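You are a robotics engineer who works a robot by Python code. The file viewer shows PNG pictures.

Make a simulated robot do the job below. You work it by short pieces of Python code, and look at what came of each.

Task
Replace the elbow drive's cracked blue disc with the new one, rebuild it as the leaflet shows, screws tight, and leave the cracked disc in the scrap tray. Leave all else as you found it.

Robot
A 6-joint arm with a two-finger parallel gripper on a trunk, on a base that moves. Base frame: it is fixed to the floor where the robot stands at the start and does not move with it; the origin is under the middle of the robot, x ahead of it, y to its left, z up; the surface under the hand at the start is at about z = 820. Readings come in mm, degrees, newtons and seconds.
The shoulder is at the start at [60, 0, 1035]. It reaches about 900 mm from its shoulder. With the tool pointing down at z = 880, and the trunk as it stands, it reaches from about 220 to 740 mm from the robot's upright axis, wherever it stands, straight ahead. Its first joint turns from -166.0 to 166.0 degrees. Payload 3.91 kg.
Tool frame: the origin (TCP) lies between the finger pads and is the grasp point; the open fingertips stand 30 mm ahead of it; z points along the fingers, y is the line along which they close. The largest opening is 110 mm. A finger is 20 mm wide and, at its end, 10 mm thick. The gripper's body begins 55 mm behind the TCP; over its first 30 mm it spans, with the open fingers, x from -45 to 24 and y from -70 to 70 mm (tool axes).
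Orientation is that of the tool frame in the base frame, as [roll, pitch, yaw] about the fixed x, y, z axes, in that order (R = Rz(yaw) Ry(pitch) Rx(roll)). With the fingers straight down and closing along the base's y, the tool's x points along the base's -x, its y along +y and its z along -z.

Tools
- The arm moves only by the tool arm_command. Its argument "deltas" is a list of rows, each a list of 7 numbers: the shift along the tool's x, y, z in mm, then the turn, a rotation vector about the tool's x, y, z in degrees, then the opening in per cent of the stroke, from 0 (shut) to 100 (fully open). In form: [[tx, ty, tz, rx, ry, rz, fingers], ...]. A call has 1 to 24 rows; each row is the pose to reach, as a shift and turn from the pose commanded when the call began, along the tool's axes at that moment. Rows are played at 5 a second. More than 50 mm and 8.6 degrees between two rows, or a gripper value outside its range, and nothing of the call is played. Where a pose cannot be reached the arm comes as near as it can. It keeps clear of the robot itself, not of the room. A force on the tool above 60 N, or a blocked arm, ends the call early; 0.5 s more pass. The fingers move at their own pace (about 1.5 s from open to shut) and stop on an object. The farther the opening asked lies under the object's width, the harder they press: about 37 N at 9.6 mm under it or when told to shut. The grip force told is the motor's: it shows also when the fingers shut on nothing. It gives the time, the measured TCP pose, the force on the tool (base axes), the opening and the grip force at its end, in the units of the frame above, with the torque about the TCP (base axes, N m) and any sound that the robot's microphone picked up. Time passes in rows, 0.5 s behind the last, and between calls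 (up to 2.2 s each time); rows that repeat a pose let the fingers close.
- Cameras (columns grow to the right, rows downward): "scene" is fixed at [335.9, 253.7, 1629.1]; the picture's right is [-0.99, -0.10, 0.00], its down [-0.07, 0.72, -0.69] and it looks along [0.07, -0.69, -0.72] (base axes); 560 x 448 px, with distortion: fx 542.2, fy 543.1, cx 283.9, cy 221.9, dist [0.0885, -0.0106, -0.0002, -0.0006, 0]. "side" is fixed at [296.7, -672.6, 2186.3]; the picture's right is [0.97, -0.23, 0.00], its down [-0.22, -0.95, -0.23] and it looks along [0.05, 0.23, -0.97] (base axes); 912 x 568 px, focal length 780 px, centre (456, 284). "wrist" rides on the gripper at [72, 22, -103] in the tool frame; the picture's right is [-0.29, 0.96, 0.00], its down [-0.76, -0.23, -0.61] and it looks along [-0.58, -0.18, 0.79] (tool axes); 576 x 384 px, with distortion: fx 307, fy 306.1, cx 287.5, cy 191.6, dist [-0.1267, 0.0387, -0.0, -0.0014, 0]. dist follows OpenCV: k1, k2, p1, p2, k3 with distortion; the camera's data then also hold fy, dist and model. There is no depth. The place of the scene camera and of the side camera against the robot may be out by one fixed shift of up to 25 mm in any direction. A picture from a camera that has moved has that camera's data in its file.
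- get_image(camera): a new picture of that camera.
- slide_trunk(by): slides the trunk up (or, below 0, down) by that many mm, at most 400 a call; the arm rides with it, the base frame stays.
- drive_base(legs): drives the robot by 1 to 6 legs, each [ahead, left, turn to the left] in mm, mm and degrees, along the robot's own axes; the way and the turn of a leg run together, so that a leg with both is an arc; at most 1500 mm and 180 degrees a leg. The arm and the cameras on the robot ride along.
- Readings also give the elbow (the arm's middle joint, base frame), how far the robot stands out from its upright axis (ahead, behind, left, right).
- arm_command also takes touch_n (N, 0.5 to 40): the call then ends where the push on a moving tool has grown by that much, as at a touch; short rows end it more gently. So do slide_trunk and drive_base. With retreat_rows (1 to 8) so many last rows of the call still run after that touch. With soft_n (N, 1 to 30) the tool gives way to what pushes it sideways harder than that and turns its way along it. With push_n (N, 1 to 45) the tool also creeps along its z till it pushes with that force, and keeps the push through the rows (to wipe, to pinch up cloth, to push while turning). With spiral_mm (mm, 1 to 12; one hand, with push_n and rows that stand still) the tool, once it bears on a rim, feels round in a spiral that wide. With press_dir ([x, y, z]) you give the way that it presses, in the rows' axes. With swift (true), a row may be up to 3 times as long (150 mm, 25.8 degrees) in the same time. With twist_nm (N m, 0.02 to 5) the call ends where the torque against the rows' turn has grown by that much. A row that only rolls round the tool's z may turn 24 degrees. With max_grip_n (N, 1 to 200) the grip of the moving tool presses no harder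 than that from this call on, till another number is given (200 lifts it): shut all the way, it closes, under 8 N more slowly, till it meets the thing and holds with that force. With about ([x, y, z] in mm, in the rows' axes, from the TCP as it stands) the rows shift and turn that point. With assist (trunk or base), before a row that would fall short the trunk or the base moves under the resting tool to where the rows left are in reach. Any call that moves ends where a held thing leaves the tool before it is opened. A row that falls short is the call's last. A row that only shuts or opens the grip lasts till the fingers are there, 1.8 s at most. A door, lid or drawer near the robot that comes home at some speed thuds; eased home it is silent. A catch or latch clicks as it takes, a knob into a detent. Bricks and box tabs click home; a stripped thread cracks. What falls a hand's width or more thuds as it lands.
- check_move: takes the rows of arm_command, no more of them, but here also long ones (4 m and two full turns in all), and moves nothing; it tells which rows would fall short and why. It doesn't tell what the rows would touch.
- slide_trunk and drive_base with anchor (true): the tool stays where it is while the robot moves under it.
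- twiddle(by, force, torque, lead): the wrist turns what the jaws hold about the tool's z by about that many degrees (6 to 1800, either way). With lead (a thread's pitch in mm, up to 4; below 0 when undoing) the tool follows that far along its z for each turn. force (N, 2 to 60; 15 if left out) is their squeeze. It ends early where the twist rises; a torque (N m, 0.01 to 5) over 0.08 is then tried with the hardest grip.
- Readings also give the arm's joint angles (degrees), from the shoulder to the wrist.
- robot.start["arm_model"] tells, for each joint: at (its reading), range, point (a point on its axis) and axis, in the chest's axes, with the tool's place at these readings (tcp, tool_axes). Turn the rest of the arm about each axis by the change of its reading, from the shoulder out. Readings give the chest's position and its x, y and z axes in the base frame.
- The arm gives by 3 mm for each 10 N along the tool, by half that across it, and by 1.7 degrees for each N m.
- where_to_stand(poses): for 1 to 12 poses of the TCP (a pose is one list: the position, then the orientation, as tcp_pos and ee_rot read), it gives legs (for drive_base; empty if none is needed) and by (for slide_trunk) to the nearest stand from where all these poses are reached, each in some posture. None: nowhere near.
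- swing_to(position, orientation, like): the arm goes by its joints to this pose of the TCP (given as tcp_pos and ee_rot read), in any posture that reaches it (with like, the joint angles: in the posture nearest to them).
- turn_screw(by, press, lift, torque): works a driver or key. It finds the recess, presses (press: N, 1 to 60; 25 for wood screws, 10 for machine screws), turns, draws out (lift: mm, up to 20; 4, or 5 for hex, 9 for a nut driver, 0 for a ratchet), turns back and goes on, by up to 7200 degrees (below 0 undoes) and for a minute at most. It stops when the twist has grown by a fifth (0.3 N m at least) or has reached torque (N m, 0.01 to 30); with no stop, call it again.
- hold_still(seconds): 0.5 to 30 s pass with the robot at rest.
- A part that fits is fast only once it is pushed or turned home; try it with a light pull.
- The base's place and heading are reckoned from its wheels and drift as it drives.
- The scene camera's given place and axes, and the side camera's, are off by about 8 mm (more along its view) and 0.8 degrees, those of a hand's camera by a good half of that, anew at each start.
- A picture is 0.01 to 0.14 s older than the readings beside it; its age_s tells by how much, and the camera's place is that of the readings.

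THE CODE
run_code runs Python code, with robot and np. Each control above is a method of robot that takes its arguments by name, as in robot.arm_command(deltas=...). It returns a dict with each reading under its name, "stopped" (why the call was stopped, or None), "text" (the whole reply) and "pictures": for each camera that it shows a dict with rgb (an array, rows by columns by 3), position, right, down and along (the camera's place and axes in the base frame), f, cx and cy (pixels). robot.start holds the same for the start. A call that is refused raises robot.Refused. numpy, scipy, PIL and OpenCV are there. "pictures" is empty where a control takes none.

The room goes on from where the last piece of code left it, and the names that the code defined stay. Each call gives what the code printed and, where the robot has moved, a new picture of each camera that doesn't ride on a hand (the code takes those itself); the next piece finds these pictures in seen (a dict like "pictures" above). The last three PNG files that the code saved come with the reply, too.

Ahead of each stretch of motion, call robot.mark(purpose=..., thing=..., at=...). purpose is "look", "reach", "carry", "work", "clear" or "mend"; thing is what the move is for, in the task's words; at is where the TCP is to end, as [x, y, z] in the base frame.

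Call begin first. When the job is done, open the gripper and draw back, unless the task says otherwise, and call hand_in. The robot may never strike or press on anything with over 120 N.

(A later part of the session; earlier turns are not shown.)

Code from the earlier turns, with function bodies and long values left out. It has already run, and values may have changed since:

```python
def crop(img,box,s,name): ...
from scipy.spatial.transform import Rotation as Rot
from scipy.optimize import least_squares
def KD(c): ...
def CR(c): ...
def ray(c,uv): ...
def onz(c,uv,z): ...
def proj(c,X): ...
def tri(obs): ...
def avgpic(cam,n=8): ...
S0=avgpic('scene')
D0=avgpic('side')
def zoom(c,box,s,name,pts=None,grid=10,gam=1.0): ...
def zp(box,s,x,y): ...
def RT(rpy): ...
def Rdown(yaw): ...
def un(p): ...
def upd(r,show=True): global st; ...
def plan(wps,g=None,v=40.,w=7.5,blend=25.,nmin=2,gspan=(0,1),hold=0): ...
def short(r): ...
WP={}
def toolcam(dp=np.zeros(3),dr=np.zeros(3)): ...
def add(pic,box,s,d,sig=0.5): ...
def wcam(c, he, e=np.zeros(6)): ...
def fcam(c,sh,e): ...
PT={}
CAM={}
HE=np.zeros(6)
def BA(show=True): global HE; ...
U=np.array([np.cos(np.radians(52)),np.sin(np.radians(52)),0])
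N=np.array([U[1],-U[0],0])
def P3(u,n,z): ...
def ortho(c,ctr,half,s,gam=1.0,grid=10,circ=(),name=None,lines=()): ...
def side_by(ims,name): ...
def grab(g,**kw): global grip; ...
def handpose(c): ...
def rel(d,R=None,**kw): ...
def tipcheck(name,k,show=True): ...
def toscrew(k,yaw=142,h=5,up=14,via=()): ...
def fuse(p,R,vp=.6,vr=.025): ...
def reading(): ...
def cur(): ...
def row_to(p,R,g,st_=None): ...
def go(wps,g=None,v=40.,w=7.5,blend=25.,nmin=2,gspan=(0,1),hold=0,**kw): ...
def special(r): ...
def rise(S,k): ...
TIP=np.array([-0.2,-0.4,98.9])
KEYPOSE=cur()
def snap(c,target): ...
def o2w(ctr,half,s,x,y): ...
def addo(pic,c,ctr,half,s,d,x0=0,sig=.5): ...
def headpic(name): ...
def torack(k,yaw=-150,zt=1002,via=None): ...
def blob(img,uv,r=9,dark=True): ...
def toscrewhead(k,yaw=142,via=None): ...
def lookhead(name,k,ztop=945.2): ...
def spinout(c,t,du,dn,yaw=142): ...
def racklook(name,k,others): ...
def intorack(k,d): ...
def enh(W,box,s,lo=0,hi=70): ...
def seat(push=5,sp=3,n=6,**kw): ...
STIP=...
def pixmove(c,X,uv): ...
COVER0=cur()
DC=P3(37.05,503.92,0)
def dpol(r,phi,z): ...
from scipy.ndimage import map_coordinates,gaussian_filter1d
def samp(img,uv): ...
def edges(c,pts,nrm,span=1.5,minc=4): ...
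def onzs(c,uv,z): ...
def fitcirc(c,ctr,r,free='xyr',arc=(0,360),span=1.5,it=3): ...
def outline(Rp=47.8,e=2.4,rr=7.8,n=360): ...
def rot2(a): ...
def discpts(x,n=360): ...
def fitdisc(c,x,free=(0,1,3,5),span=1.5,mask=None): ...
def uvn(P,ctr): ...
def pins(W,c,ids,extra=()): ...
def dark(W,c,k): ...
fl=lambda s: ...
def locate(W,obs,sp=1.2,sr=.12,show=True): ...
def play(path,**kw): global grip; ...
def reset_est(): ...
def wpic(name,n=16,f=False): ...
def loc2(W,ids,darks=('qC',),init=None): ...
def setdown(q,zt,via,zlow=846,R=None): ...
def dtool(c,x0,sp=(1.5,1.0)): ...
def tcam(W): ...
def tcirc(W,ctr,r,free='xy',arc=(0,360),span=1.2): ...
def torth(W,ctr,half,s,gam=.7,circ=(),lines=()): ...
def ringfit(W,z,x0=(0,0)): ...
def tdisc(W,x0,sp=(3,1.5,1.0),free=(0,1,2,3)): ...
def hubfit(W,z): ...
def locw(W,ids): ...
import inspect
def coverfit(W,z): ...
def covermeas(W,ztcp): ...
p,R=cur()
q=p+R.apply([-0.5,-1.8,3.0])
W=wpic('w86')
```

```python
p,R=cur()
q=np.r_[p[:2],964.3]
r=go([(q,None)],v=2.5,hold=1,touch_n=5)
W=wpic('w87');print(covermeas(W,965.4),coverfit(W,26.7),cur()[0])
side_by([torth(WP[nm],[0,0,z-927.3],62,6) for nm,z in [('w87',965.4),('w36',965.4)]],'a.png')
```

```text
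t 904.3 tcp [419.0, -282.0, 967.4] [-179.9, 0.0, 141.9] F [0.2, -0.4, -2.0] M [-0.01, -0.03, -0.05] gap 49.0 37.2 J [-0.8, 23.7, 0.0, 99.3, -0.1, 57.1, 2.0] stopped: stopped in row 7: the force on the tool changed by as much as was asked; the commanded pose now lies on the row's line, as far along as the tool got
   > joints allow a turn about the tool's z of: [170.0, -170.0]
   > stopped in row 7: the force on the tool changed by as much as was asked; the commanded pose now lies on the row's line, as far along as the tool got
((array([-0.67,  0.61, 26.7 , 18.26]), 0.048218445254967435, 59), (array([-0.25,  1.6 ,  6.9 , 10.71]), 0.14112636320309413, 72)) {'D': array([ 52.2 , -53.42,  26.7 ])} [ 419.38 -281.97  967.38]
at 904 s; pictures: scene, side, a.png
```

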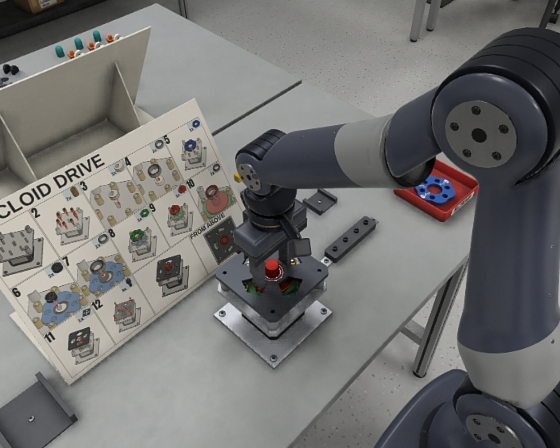

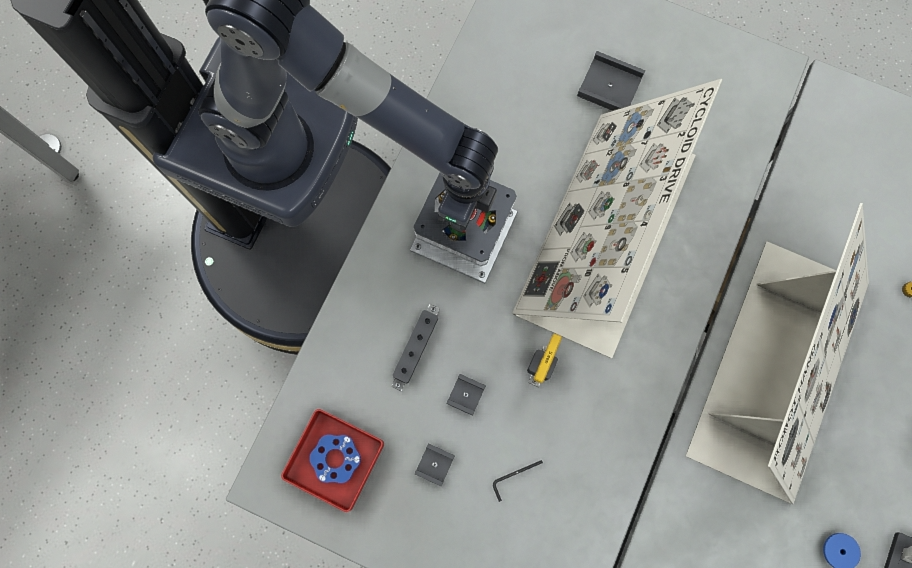

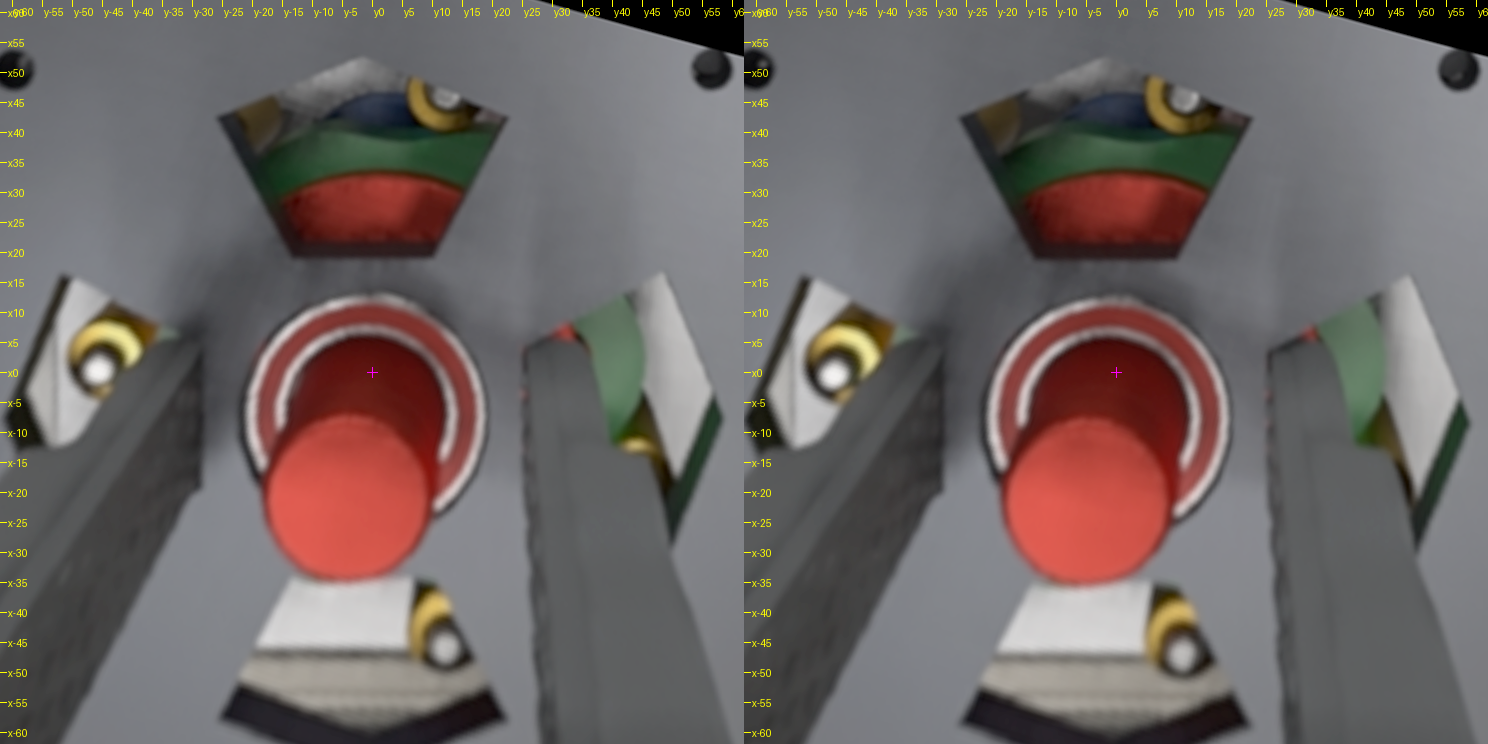

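```python
def coverworld(W,ids=(6,5,2)):
    c=wcam(W,HE)
    k='P6';c=locate(W,[(k,blob(W['rgb'].min(2,keepdims=True),proj(c,PT[k])[0],7,False))],show=False)
    for _ in range(2): c=pins(W,c,ids)
    print('hand',c['tcp'],c['R'].as_euler('xyz',degrees=True))
    for k in 'DA':
        X=np.r_[PT['q'+k][:2],939.6]
        try:
            x,e,n=fitcirc(c,X,3.3,'xyr',span=1.2)
            d=x[:3]-X;print(k,'hole-post u,n',round(d@U,2),round(d@N,2),'r',x[3].round(2),e,n)
        except Exception as ex: print(k,ex)
    return c
cs=[coverworld(WP[nm]) for nm in ['w87','w36']]
side_by([ortho(c,np.r_[PT['q'+k][:2],939.6],8,22,gam=.45,grid=2,circ=[(0,0,3.3)]) for c in cs for k in 'AD'],'a.png')
side_by([ortho(c,np.r_[DC[:2],927.3],60,6,gam=.6,grid=10,circ=[((PT['P%d'%i]-DC)@U,(PT['P%d'%i]-DC)@N,2.5) for i in range(7)]) for c in cs],'b.png')
```

```text
pose fix [-0.14  0.48 -2.94 -0.   -0.06 -0.05] res [ 8.63 -3.47 -0.92  0.26 -0.14  0.6 ]
pose fix [-0.17  0.44 -3.67 -0.   -0.06 -0.03] res [ 6.27 -2.74 -1.54  0.3  -0.01  0.5 ]
hand [ 419.   -282.07  963.54] [-179.99    0.06  141.88]
D hole-post u,n 0.65 1.05 r 3.05 0.04556556929520328 72
A hole-post u,n -2.3 0.8 r 3.08 0.02469402421640554 51
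pose fix [ 2.09 -0.03 -6.    0.   -0.06  0.01] res [ 3.08 -1.53 -5.13  0.5   0.23  0.29]
pose fix [ 2.29 -0.47 -8.76  0.   -0.06  0.02] res [ 2.25 -0.94 -5.48  0.46  0.24  0.22]
hand [ 421.6  -281.08  956.15] [-179.72    0.23  142.07]
D OpenCV(4.12.0) /io/opencv/modules/calib3d/src/undistort.dispatch.cpp:347: error: (-215:Assertion failed) CV_IS_MAT(_src) && CV_IS_MAT(_dst) && (_src->rows == 1 || _src->cols == 1) && (_dst->rows == 1 || _dst->cols == 1) && _src->cols + _src->rows - 1 == _dst->rows + _dst->cols - 1 && (CV_MAT_TYPE(_src->type) == CV_32FC2 || CV_MAT_TYPE(_src->type) == CV_64FC2) && (CV_MAT_TYPE(_dst->type) == CV_32FC2 || CV_MAT_TYPE(_dst->type) == CV_64FC2) in function 'cvUndistortPointsInternal'

A hole-post u,n -1.8 0.9 r 2.94 0.005545055714159197 50
at 904 s; pictures: a.png, b.png
```

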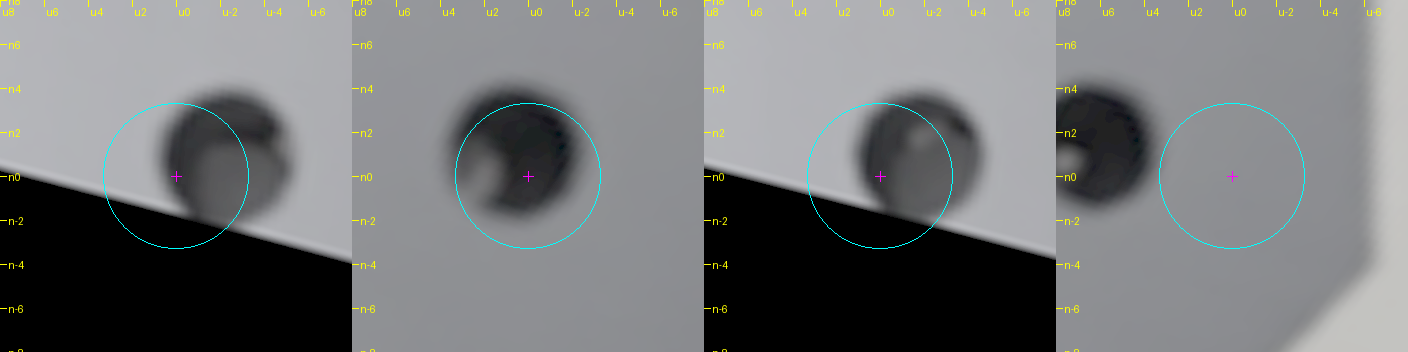

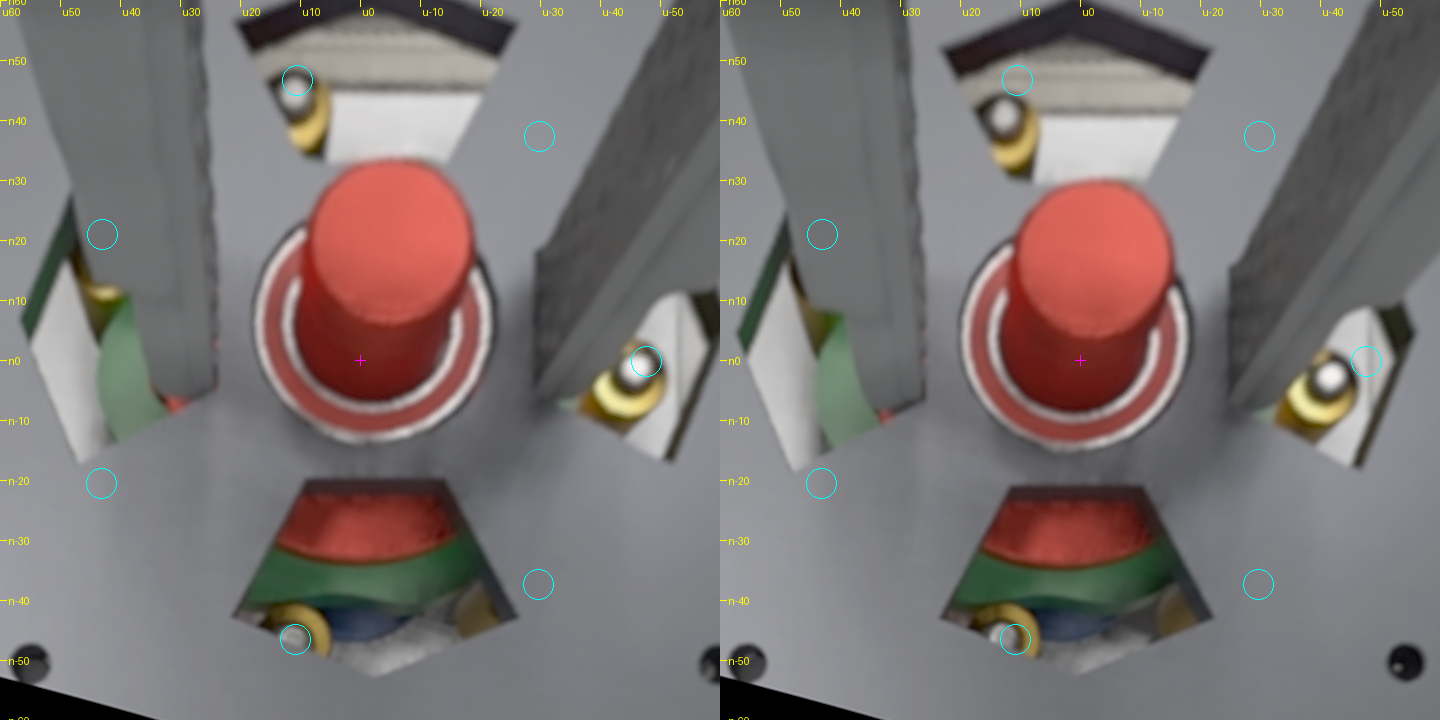

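```python
def pinspot(W,uv):
    g=W['rgb'].astype(float);g=g[...,2]-0.6*np.clip(g[...,0]-g[...,2],0,None)
    uv=np.array(uv,float)
    for _ in range(5):
        u,v=np.round(uv).astype(int);r=7;P=g[v-r:v+r+1,u-r:u+r+1];Y,X=np.indices(P.shape)
        m=np.hypot(X-r-(uv[0]-u),Y-r-(uv[1]-v))<6.3;hi=np.percentile(P[m],90);lo=np.percentile(P[m],12)
        w=np.clip((P-(hi+lo)/2)/(hi-lo)*3+.5,0,1)*m;uv=np.array([(w*X).sum()/w.sum()+u-r,(w*Y).sum()/w.sum()+v-r])
    return uv
def coverworld(W,ids=(0,5,2)):
    c=wcam(W,HE)
    for _ in range(2):
        ob=[('P%d'%i,pinspot(W,proj(c,PT['P%d'%i])[0])) for i in ids];c=locate(W,ob)
    print('hand',c['tcp'],c['R'].as_euler('xyz',degrees=True))
    for k in 'DA':
        X=np.r_[PT['q'+k][:2],939.6]
        try:
            x,e,n=fitcirc(c,X,3.1,'xyr',span=1.5)
            d=x[:3]-X;print(k,'hole-post u,n',round(d@U,2),round(d@N,2),'r',x[3].round(2),e,n)
        except Exception as ex: print(k,ex)
    return c
cs=[coverworld(WP[nm]) for nm in ['w87','w36']]
side_by([ortho(c,np.r_[PT['q'+k][:2],939.6],8,22,gam=.45,grid=2,circ=[(0,0,3.3)]) for c in cs for k in 'AD'],'a.png')
side_by([ortho(c,np.r_[DC[:2],927.3],60,6,gam=.6,grid=10,circ=[((PT['P%d'%i]-DC)@U,(PT['P%d'%i]-DC)@N,2.5) for i in range(7)]) for c in cs],'b.png')
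```

```text
pose fix [-0.81  0.08 -0.45  0.   -0.04 -0.07] res [ 0.6  -0.41 -0.01 -0.24 -0.85  1.17]
pose fix [-0.77  0.15 -0.56  0.01 -0.03 -0.02] res [ 0.42 -0.32 -0.17 -0.12 -0.23  0.49]
hand [ 418.4  -282.36  966.65] [-179.98    0.03  141.89]
D hole-post u,n -1.72 1.31 r 3.12 0.03982137140283237 72
A hole-post u,n -2.1 1.04 r 3.15 0.008128303678598403 49
pose fix [-0.38 -0.62 -0.78 -0.    0.05  0.08] res [-0.24  0.49 -0.06  0.18  0.29 -2.07]
pose fix [-0.38 -0.62 -0.78 -0.    0.05  0.08] res [-0.25  0.48 -0.08  0.19  0.33 -2.19]
hand [ 418.93 -281.22  964.14] [-179.64    0.15  142.13]
D hole-post u,n -0.18 0.79 r 3.07 0.04863416209021376 72
A hole-post u,n -1.55 0.2 r 3.14 0.005073149107219788 49
at 904 s; pictures: a.png, b.png
```

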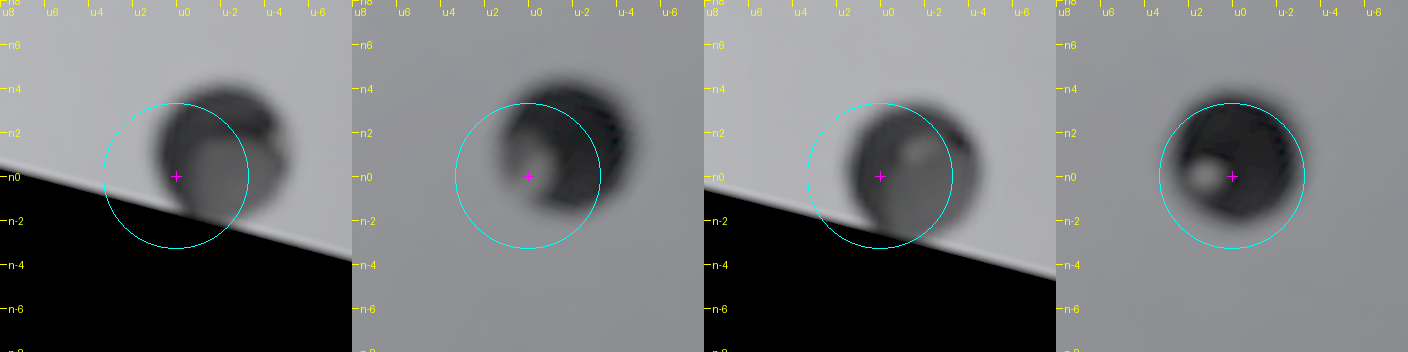

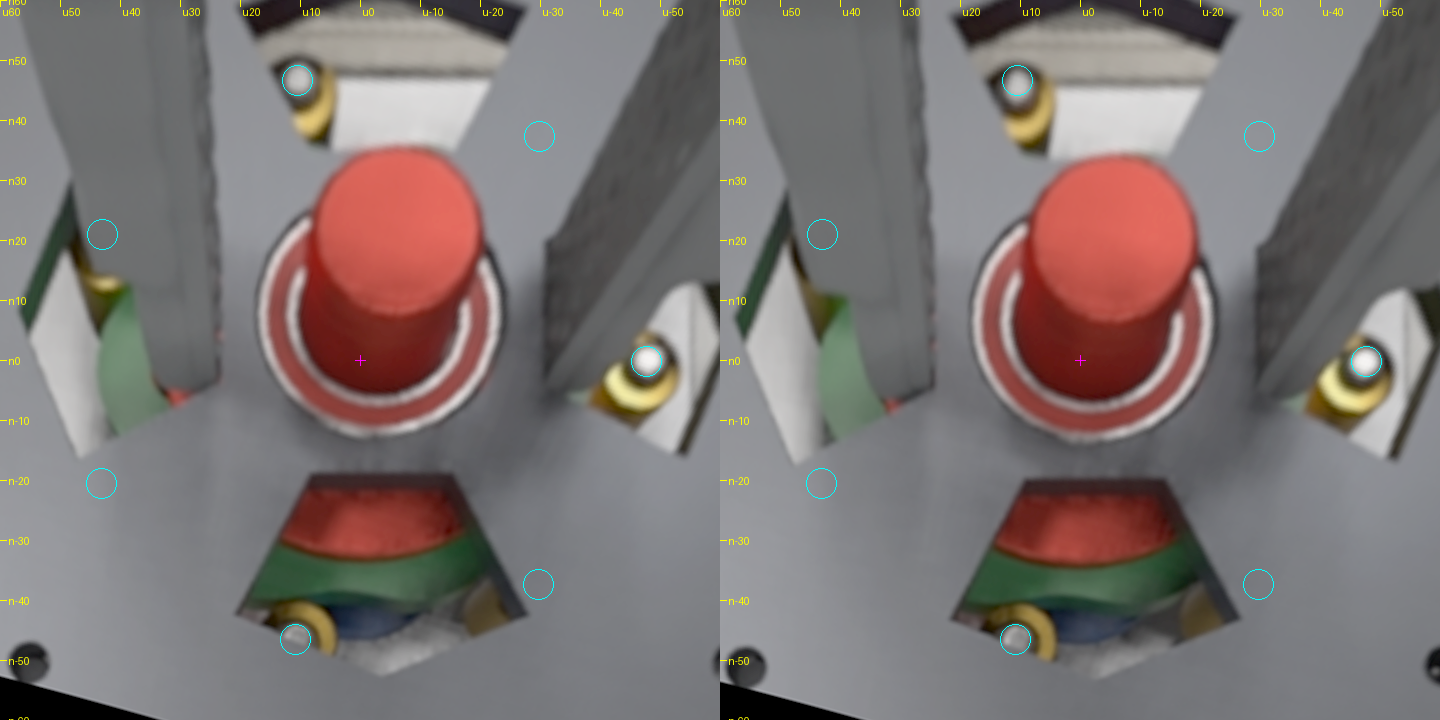

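```python
S=avgpic('scene',32);D_=avgpic('side',32)
print(robot.start['pictures'].keys(),[k for k in CAM['scene'].keys()])
def withimg(c,img): o=dict(c);o['rgb']=img;return o
ref={k:withimg(CAM[k],robot.start['pictures'][k]['rgb']) for k in ('scene','side')}
now={'scene':withimg(CAM['scene'],S['rgb']),'side':withimg(CAM['side'],D_['rgb'])}
ctr=np.r_[DC[:2],939.6]
side_by([ortho(c,ctr,75,4,gam=.6,grid=10) for c in (ref['scene'],now['scene'])],'a.png')
side_by([ortho(c,ctr,75,4,gam=.6,grid=10) for c in (ref['side'],now['side'])],'b.png')
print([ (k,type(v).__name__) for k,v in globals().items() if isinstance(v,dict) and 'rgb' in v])
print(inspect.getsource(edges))
```

```text
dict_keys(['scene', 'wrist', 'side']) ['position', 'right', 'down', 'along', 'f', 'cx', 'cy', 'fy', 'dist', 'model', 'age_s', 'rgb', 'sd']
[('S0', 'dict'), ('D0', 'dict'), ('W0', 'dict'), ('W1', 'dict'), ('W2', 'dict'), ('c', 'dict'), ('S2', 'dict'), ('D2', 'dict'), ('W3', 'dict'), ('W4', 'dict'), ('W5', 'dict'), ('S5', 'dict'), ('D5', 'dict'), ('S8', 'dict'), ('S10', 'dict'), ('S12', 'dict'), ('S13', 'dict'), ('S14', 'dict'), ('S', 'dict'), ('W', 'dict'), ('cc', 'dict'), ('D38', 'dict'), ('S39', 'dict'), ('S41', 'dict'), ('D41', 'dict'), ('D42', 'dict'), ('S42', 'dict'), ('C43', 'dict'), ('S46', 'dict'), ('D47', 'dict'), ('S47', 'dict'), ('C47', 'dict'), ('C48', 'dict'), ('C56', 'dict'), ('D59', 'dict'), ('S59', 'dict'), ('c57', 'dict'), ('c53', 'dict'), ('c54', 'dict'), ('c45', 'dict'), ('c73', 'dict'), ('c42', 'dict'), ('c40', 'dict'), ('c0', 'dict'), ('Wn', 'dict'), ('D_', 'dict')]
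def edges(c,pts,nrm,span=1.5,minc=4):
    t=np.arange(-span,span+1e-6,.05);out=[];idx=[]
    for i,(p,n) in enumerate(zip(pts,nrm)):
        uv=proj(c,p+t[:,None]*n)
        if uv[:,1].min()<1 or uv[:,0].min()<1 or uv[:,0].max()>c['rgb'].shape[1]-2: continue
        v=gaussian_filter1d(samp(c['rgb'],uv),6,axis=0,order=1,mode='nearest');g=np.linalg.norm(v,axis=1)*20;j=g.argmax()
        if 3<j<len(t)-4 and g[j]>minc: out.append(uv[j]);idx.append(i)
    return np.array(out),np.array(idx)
at 904 s; pictures: a.png, b.png
```

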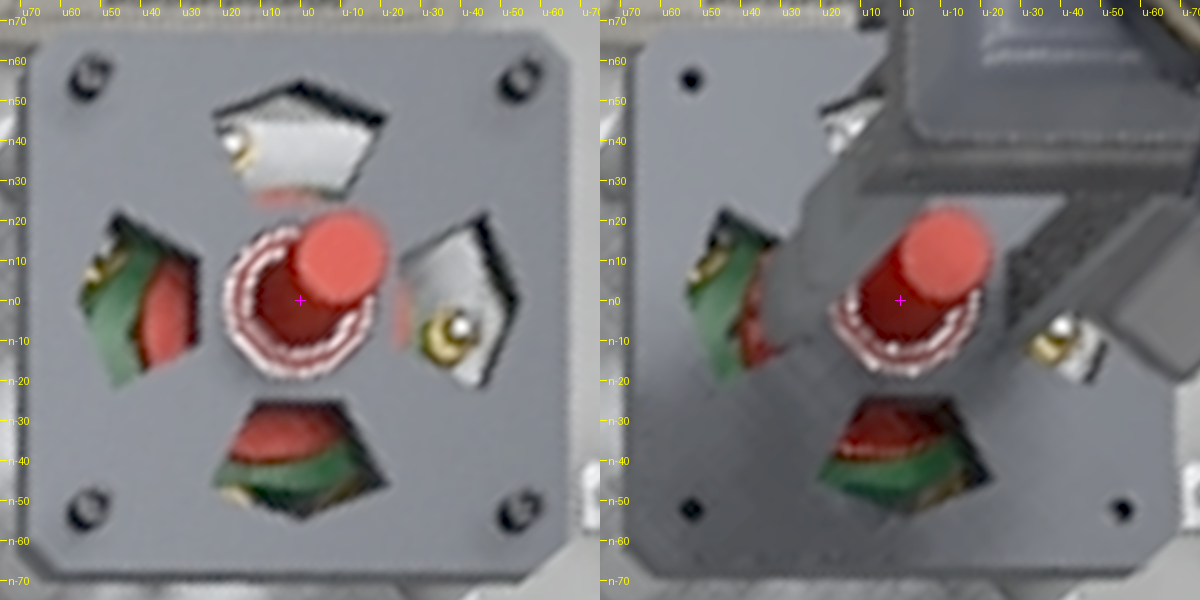

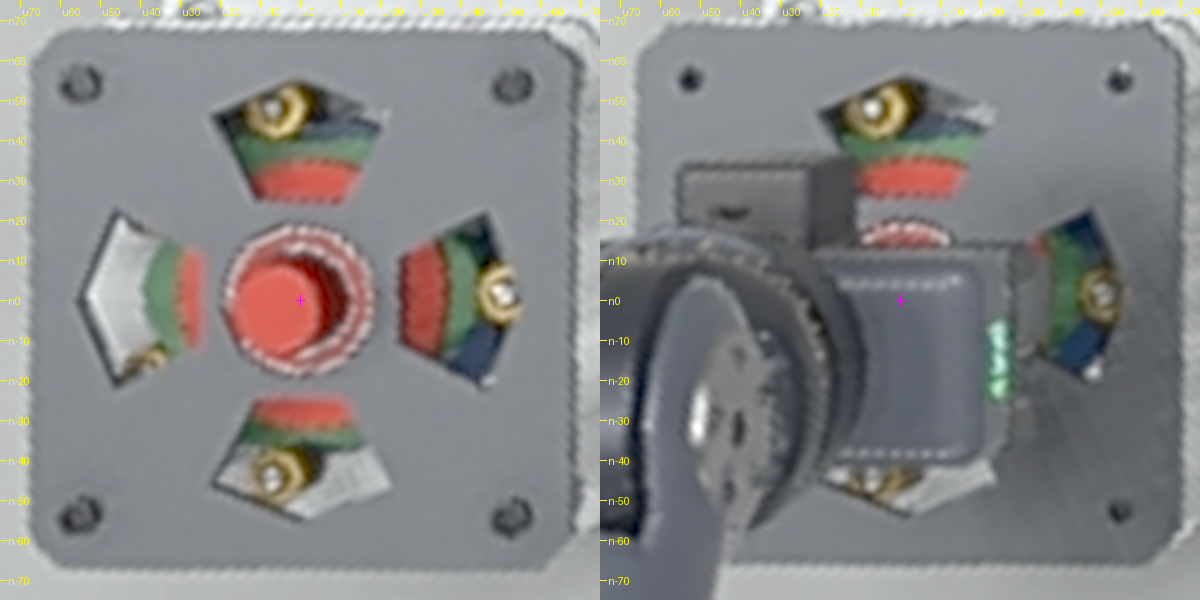

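```python
def cover_edges():
    P=[];Nn=[]
    segs=[((67,-55),(67,55)),((25,-10),(25,10)),((27,12.3),(44,21.2)),((27,-12.3),(44,-21.2)),((47,20),(54.5,3)),((47,-20),(54.5,-3))]
    for k in range(4):
        a=np.radians(90*k);M=np.array([[np.cos(a),-np.sin(a)],[np.sin(a),np.cos(a)]])
        for s0,s1 in segs:
            s0=M@np.array(s0,float);s1=M@np.array(s1,float);L=np.linalg.norm(s1-s0);d=(s1-s0)/L
            n=max(1,int(L//14))
            for i in range(n): P.append((s0+d*L*i/n,s0+d*L*(i+1)/n));Nn.append(np.array([d[1],-d[0]]))
    return P,Nn
CE=cover_edges()
def W3_(q,z=939.6): q=np.atleast_2d(q);return np.r_[DC[:2],z]+q[:,:1]*U+q[:,1:]*N
def cover_shift(refs,nows,verbose=False):
    A=[];b=[];cams=[]
    t=np.arange(-6,6.01,.1)
    for k in refs:
        for (s0,s1),n in zip(*CE):
            pts=np.linspace(s0,s1,14);pr=[]
            for c in (refs[k],nows[k]):
                v=np.mean([samp(c['rgb'],proj(c,W3_(p+t[:,None]*n))) for p in pts],0);v=np.log(v+8)
                pr.append(gaussian_filter1d(v,4,axis=0,order=1,mode='nearest'))
            a=pr[0][30:91];best=[]
            for s in range(-28,29):
                x=pr[1][30+s:91+s];best.append((a*x).sum()/np.sqrt((a*a).sum()*(x*x).sum()+1e-12))
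            j=int(np.argmax(best));
            if best[j]>.93 and 0<j<56 and np.abs(a).max()>.008:
                m=(s0+s1)/2;A.append([n[0],n[1],np.radians(1)*(-m[1]*n[0]+m[0]*n[1])]);b.append((j-28)*.1);cams.append(k)
    A=np.array(A);b=np.array(b);cams=np.array(cams)
    for sel in list(refs)+['both']:
        m=(cams==sel)|(sel=='both')
        s=least_squares(lambda x:A[m]@x-b[m],np.zeros(3),loss='cauchy',f_scale=.15);print(sel,m.sum(),'du,dn,deg(u->n)',s.x.round(2),'mad',np.median(abs(s.fun)).round(2))
    return s.x
ref0={'scene':withimg(CAM['scene'],S0['rgb']),'side':withimg(CAM['side'],D0['rgb'])}
x=cover_shift(ref0,now)
```

```text
scene 21 du,dn,deg(u->n) [-1.67  1.15 -0.19] mad 0.1
side 26 du,dn,deg(u->n) [-1.51  1.13 -0.18] mad 0.13
both 47 du,dn,deg(u->n) [-1.63  1.14 -0.23] mad 0.1
at 904 s; pictures: none, as the robot has not moved
```

```python
def covnow():
    global now
    now={'scene':withimg(CAM['scene'],avgpic('scene',32)['rgb']),'side':withimg(CAM['side'],avgpic('side',32)['rgb'])}
    return cover_shift(ref0,now)
p,R=cur()
q=p+1.6*U-1.14*N+[0,0,-0.3]
robot.mark(purpose='carry',thing='cover',at=[float(x) for x in q])
r=go([(q,Rot.from_euler('z',-0.2,degrees=True)*R)],v=1.5,hold=2,touch_n=8)
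x=covnow()
```

```text
t 905.7 tcp [419.2, -280.8, 967.1] [-179.9, 0.0, 141.9] F [-0.5, -0.2, -2.5] M [0.02, 0.01, 0.02] gap 49.0 36.7 J [-1.1, 23.5, 0.0, 99.4, -0.1, 57.0, 2.2] stopped: None
   > mean force: [-0.08, 0.2, -2.24]
   > joints allow a turn about the tool's z of: [170.0, -170.0]
   reading-aim [-0.27 -0.79  0.02] [-0.08  0.04  0.14]
scene 21 du,dn,deg(u->n) [ 0.23  0.17 -0.16] mad 0.1
side 33 du,dn,deg(u->n) [ 0.35  0.1  -0.11] mad 0.1
both 54 du,dn,deg(u->n) [ 0.27  0.1  -0.18] mad 0.11
at 906 s; pictures: scene, side
```

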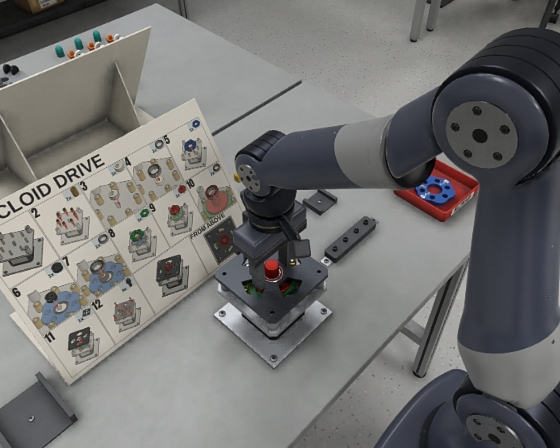

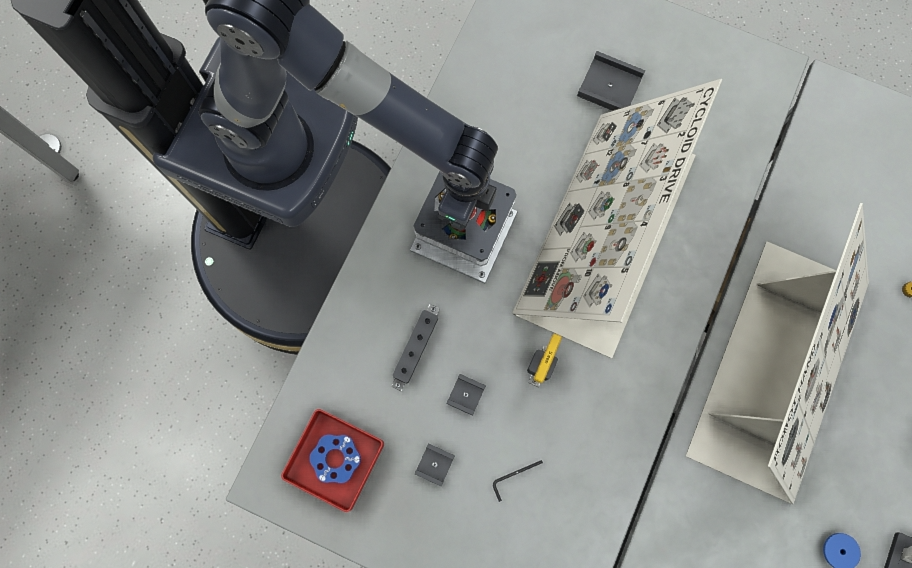

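```python
p,R=cur()
q=p-0.2*U-0.1*N+[0,0,-2.0]
r=go([(q,Rot.from_euler('z',-0.15,degrees=True)*R)],v=1.0,hold=2,touch_n=9)
x=covnow()
if np.hypot(*x[:2])<.5 and abs(x[2])<.3:
    robot.mark(purpose='clear',thing='cover',at=[float(p[0]),float(p[1]),1005.])
    grab(53)
    x=covnow()
```

```text
t 907.3 tcp [419.2, -280.8, 967.1] [-179.9, 0.0, 141.6] F [0.2, 0.8, 2.0] M [0.09, -0.22, 0.13] gap 49.0 36.9 J [-1.1, 23.6, 0.0, 99.4, 0.0, 57.1, 2.6] stopped: None
   > mean force: [-0.02, -0.14, 1.27]
   > joints allow a turn about the tool's z of: [170.0, -170.0]
   reading-aim [-0.01 -0.54  2.02] [-0.07  0.04 -0.02]
scene 23 du,dn,deg(u->n) [ 0.28  0.22 -0.02] mad 0.13
side 32 du,dn,deg(u->n) [0.39 0.29 0.05] mad 0.1
both 55 du,dn,deg(u->n) [ 0.33  0.28 -0.01] mad 0.12
t 908.7 tcp [418.2, -279.0, 965.7] [-179.9, -0.1, 141.5] F [0.2, 1.0, -0.4] M [0.01, 0.0, -0.01] gap 58.0 0.1 J [-1.0, 23.6, 0.0, 99.5, -0.1, 57.0, 2.6] stopped: None
   > mean force: [0.06, -0.01, -0.91]
   > joints allow a turn about the tool's z of: [170.0, -170.0]
scene 23 du,dn,deg(u->n) [-0.1  -0.07  0.32] mad 0.09
side 30 du,dn,deg(u->n) [0.02 0.08 0.37] mad 0.12
both 53 du,dn,deg(u->n) [-0.07  0.01  0.3 ] mad 0.13
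at 909 s; pictures: scene, side
```

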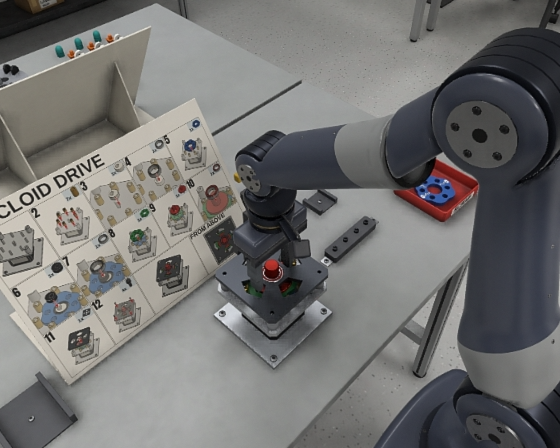

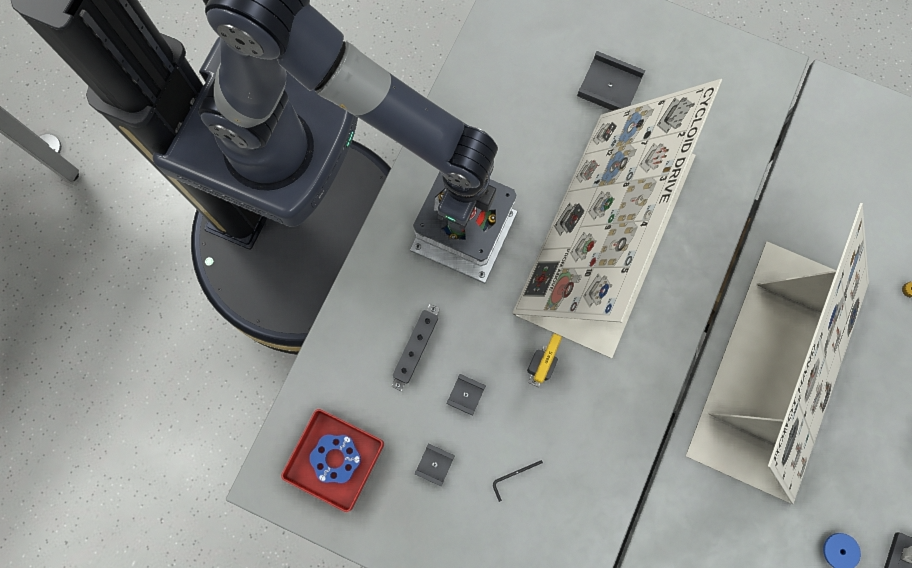

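```python
for k,v in WP.items():
    if 'est' in v and k[1:].isdigit() and int(k[1:])<37: print(k,v['est'][0].round(1),v['est'][1].as_euler('xyz',degrees=True).round(1),v['gap'])
print(STIP,TIP,KEYPOSE)
print([k for k in WP if not k[1:].isdigit()])
```

```text
w10 [ 410.3 -204.3 1046.8] [179.9  -0.  142.1] 14.9
w11 [ 410.2 -204.  1044.3] [-179.7    1.   169.1] 14.9
w12 [ 343.7 -288.9 1047. ] [-180.    -0.3  142. ] 14.9
w13 [ 342.9 -291.  1048.4] [179.8   1.4 -96.4] 14.9
w14 [ 491.3 -552.5  955.5] [ 179.9   -0.  -128.1] 14.9
w15 [ 427.5 -357.2  989. ] [180.    0.1 172. ] 30.8
w16 [ 429.7 -357.   969.2] [180.   0. 172.] 20.8
w17 [ 428.2 -356.3  977.4] [179.8   0.9 -77.4] 16.6
w18 [ 428.9 -355.8  983.8] [179.4   1.  -76.9] 8.7
w19 [ 316.2 -430.2  884. ] [ 179.9   -0.1 -150. ] 8.7
w20 [ 346.1 -288.9  984.2] [-179.7    0.2  141.9] 20.3
w21 [ 342.9 -290.7  984.7] [179.2   0.  -77.5] 8.5
w22 [ 296.4 -453.4  882.5] [-179.9    0.1 -150. ] 8.5
w24 [ 298.2 -454.2  881.5] [-179.9    0.3 -149.9] 8.6
w25 [ 296.8 -454.3  880.3] [-179.9    0.2 -149.9] 8.6
w26 [ 295.5 -455.1  865.6] [ 179.5   -0.1 -149.5] 8.6
w23 [ 411.4 -204.9  985. ] [-179.9    0.1  142.1] 20.5
w27 [ 410.2 -204.   984.6] [179.3  -0.1 -56.8] 8.2
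w28 [ 277.3 -480.8  884.2] [ 180.    0. -150.] 8.2
w29 [ 495.6 -269.7  984.3] [-179.9   -0.   142. ] 20.6
w30 [ 495.6 -271.5  985.8] [179.6   1.5 -56.8] 7.6
w31 [ 256.6 -505.6  884.9] [-179.9    0.1 -150. ] 7.6
w32 [ 256.7 -503.3  883.4] [-179.8    0.2 -150. ] 7.6
w33 [ 258.1 -503.4  883.8] [-179.8    0.2 -150. ] 7.6
w34 [ 256.8 -503.9  868.6] [-180.    -0.4 -150. ] 7.6
w35 [ 419.9 -281.3  989.5] [179.9  -0.  142. ] 58.4
w36 [ 420.1 -280.5  966.2] [-179.9    0.1  142. ] 48.9
[ 0.   0.3 47.3] [-0.2 -0.4 98.9] (array([ 492.7, -551.7,  917.7]), Rotation.from_matrix(array([[-0.62, -0.79, -0.  ],
                            [-0.79,  0.62, -0.  ],
                            [ 0.  ,  0.  , -1.  ]])))
['w55b']
at 909 s; pictures: none, as the robot has not moved
```

```python
RS=Rdown(-150)
p,R=cur()
k='rack1';T=np.r_[PT[k][:2],884.]+[0,0.5,0]
robot.mark(purpose='reach',thing='cover screw 1',at=[float(T[0]),float(T[1]),867.])
m1=p+(T-p)*.25;m2=p+(T-p)*.8
r=go([(np.r_[p[:2],990],None),(np.r_[p[:2],1006],None),(np.r_[m1[:2],1008],Rdown(162)),(np.r_[m2[:2],965],Rdown(200)),(np.r_[T[:2],915],RS),(T,None)],g=19,gspan=(.35,1),v=32,blend=10,hold=2)
W=wpic('w88');c=wcam(W,HE)
zoom(W,(100,0,476,280),3,'a.png',grid=20,pts=proj(c,[PT[k]+[0,0,6] for k in ('rack1','rack2','rack3','rack4')]+[PT['rackbolt'],PT['rackbolt2']]),gam=.7)
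ortho(c,PT[k]+[0,0,6],15,20,gam=.5,grid=5,circ=[(0,0,5),(0,0,2.7)],name='b.png')
x=covnow()
```

```text
t 912.0 tcp [316.6, -427.9, 884.8] [180.0, 0.1, -149.9] F [-0.4, -0.6, 0.6] M [-0.02, 0.01, 0.0] gap 21.1 0.1 J [24.0, 38.1, 0.0, 94.6, 0.2, 47.2, -91.1] stopped: None
   > mean force: [0.11, -0.27, -0.42]
   > joints allow a turn about the tool's z of: [260.0, -80.0]
   reading-aim [0.82 1.21 0.8 ] [ 0.05 -0.09  0.1 ]
scene 42 du,dn,deg(u->n) [-0.06 -0.06  0.36] mad 0.05
side 47 du,dn,deg(u->n) [-0.03 -0.01  0.32] mad 0.05
both 89 du,dn,deg(u->n) [-0.05 -0.03  0.34] mad 0.06
at 912 s; pictures: scene, side, a.png, b.png
```

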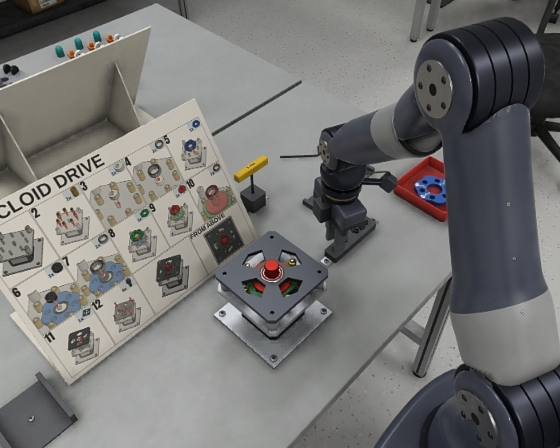

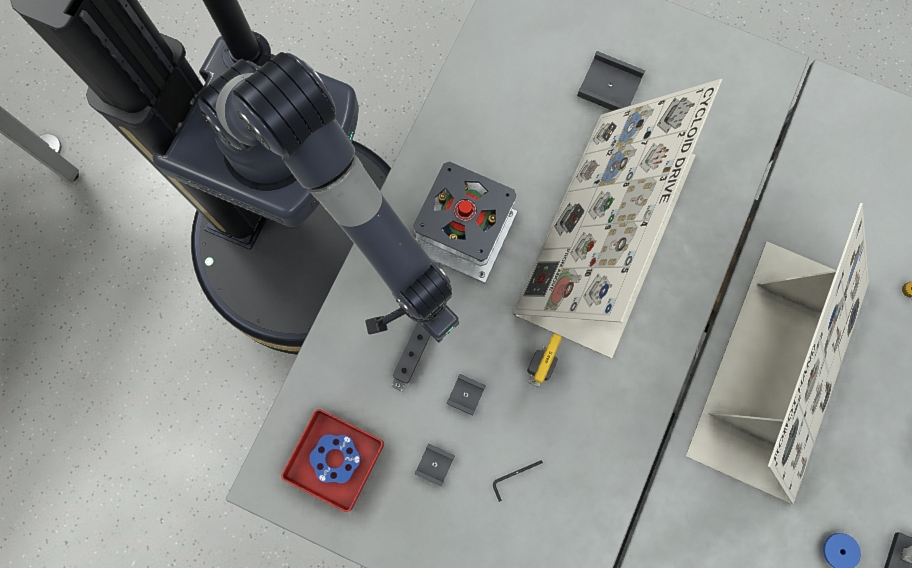

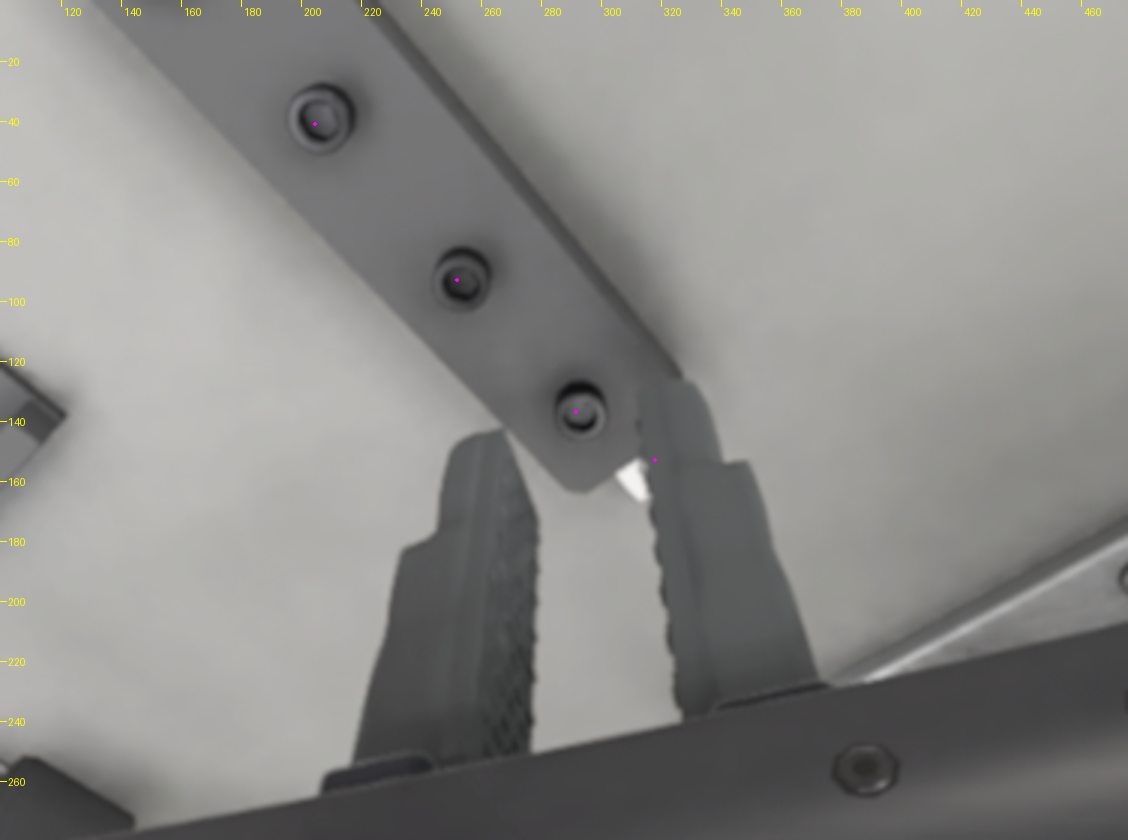

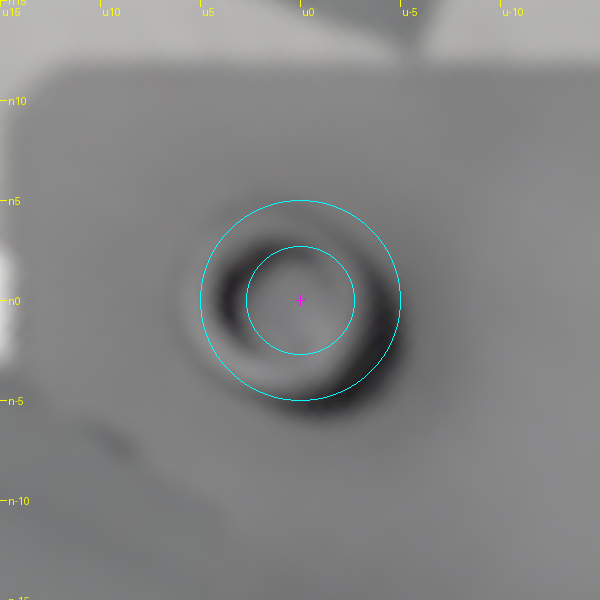

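```python
def headtool(W,zt,name='a.png',ctr=(0,0)):
    im=torth(W,[ctr[0],ctr[1],zt],10,28,gam=.5,circ=[(0,0,5),(0,0,2.7)]);im.save(name);return im
c=wcam(W,HE);X=PT['rack1']+[0,0,6]+1.4*U+.2*N
t=c['R'].inv().apply(X-c['tcp']);print(t,c['tcp'],cur()[0])
ims=[headtool(W,t[2])]
for nm in ('w18','w21','w26','w34'): ims.append(headtool(WP[nm],25.5))
side_by([i.resize((380,380)) for i in ims],'a.png')
```

```text
[-0.3  -0.35 45.22] [ 316.21 -428.58  884.58] [ 315.93 -428.9   884.14]
at 912 s; pictures: a.png
```

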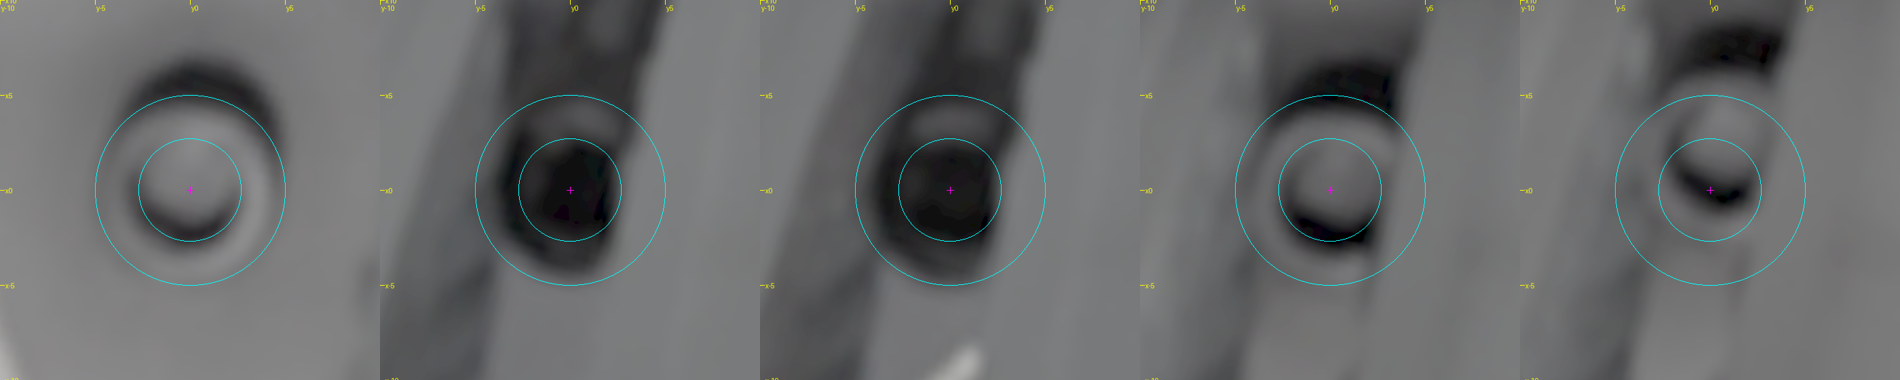

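```python
def pickscrew(t,n,z=866.0):
    p,R=cur();q=np.r_[(p+R.apply([t[0],t[1],0]))[:2],z]
    robot.mark(purpose='reach',thing='cover screw %d'%n,at=[float(x) for x in q])
    go([(q,None)],v=7,hold=1,touch_n=3)
    return grab(0,max_grip_n=25)
def carryscrew(k,n,zc=1006.,zh=993.,R1=None):
    p,R=cur();T=np.r_[PT['q'+k][:2],zh]+[0,0.8,0]
    robot.mark(purpose='carry',thing='cover screw %d'%n,at=[float(T[0]),float(T[1]),978.])
    e=P3(un(DC)[0]-105,un(T)[1],0) if k in 'AB' else p+(T-p)*.62
    return go([(p+[0,0,24],None),(p+[0,0,45],None),(np.r_[e[:2],zc],R1),(np.r_[T[:2],zc],R1),(T,R1)],v=30,blend=9,hold=2)
def holelook(name,k):
    W=wpic(name);c=wcam(W,HE);zt=c['tcp'][2]-939.6
    side_by([torth(W,[0,0,zt],12,24,gam=.5,circ=[(0,0,3.2)]),torth(W,[0,0,47.3],12,24,gam=.5,circ=[(0,0,3.)]),torth(W,[0,0,25.5],12,24,gam=.5,circ=[(0,0,5),(0,0,2.7)])],'a.png')
    zoom(W,(100,0,476,280),2.5,'b.png',grid=20,gam=.7,pts=proj(c,[np.r_[PT['q'+j][:2],939.6] for j in 'ABCD']))
    print('hand',c['tcp'],'est',cur()[0],'zt',zt);return W,c
r=pickscrew([-0.3,-0.35],1)
if 6.5<r['finger_gap']<10.5:
    r=carryscrew('A',1)
    W,c=holelook('w89','A')
```

```text
t 913.5 tcp [315.7, -429.6, 864.9] [-180.0, 0.0, -150.1] F [0.1, 0.3, 0.3] M [0.0, 0.04, -0.02] gap 21.1 0.0 J [24.0, 40.3, 0.0, 95.1, 0.2, 44.5, -91.1] stopped: None
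   > joints allow a turn about the tool's z of: [260.0, -80.0]
   reading-aim [-0.66 -0.55 -1.1 ] [-0.    0.01 -0.11]
t 914.5 tcp [315.5, -430.0, 864.9] [-180.0, -0.1, -150.1] F [-0.2, 0.5, 0.5] M [0.0, 0.0, 0.01] gap 8.4 24.3 J [24.1, 40.4, 0.0, 95.0, 0.1, 44.6, -91.0] stopped: None
   > mean force: [0.0, 0.34, 1.1]
   > joints allow a turn about the tool's z of: [260.0, -80.0]
t 917.9 tcp [411.7, -203.6, 993.1] [-180.0, -0.1, -150.1] F [1.0, 0.9, 0.5] M [0.0, -0.01, 0.03] gap 8.4 24.5 J [-10.8, 14.7, 0.0, 105.8, 0.0, 59.4, -56.1] stopped: None
   > mean force: [0.16, 0.12, 0.31]
   > joints allow a turn about the tool's z of: [220.0, -110.0]
   reading-aim [0.8 1.1 0.1] [-0.05  0.09 -0.1 ]
hand [ 412.16 -204.05  992.58] est [ 411.05 -204.49  993.02] zt 52.97500728336979
at 918 s; pictures: scene, side, a.png, b.png
```

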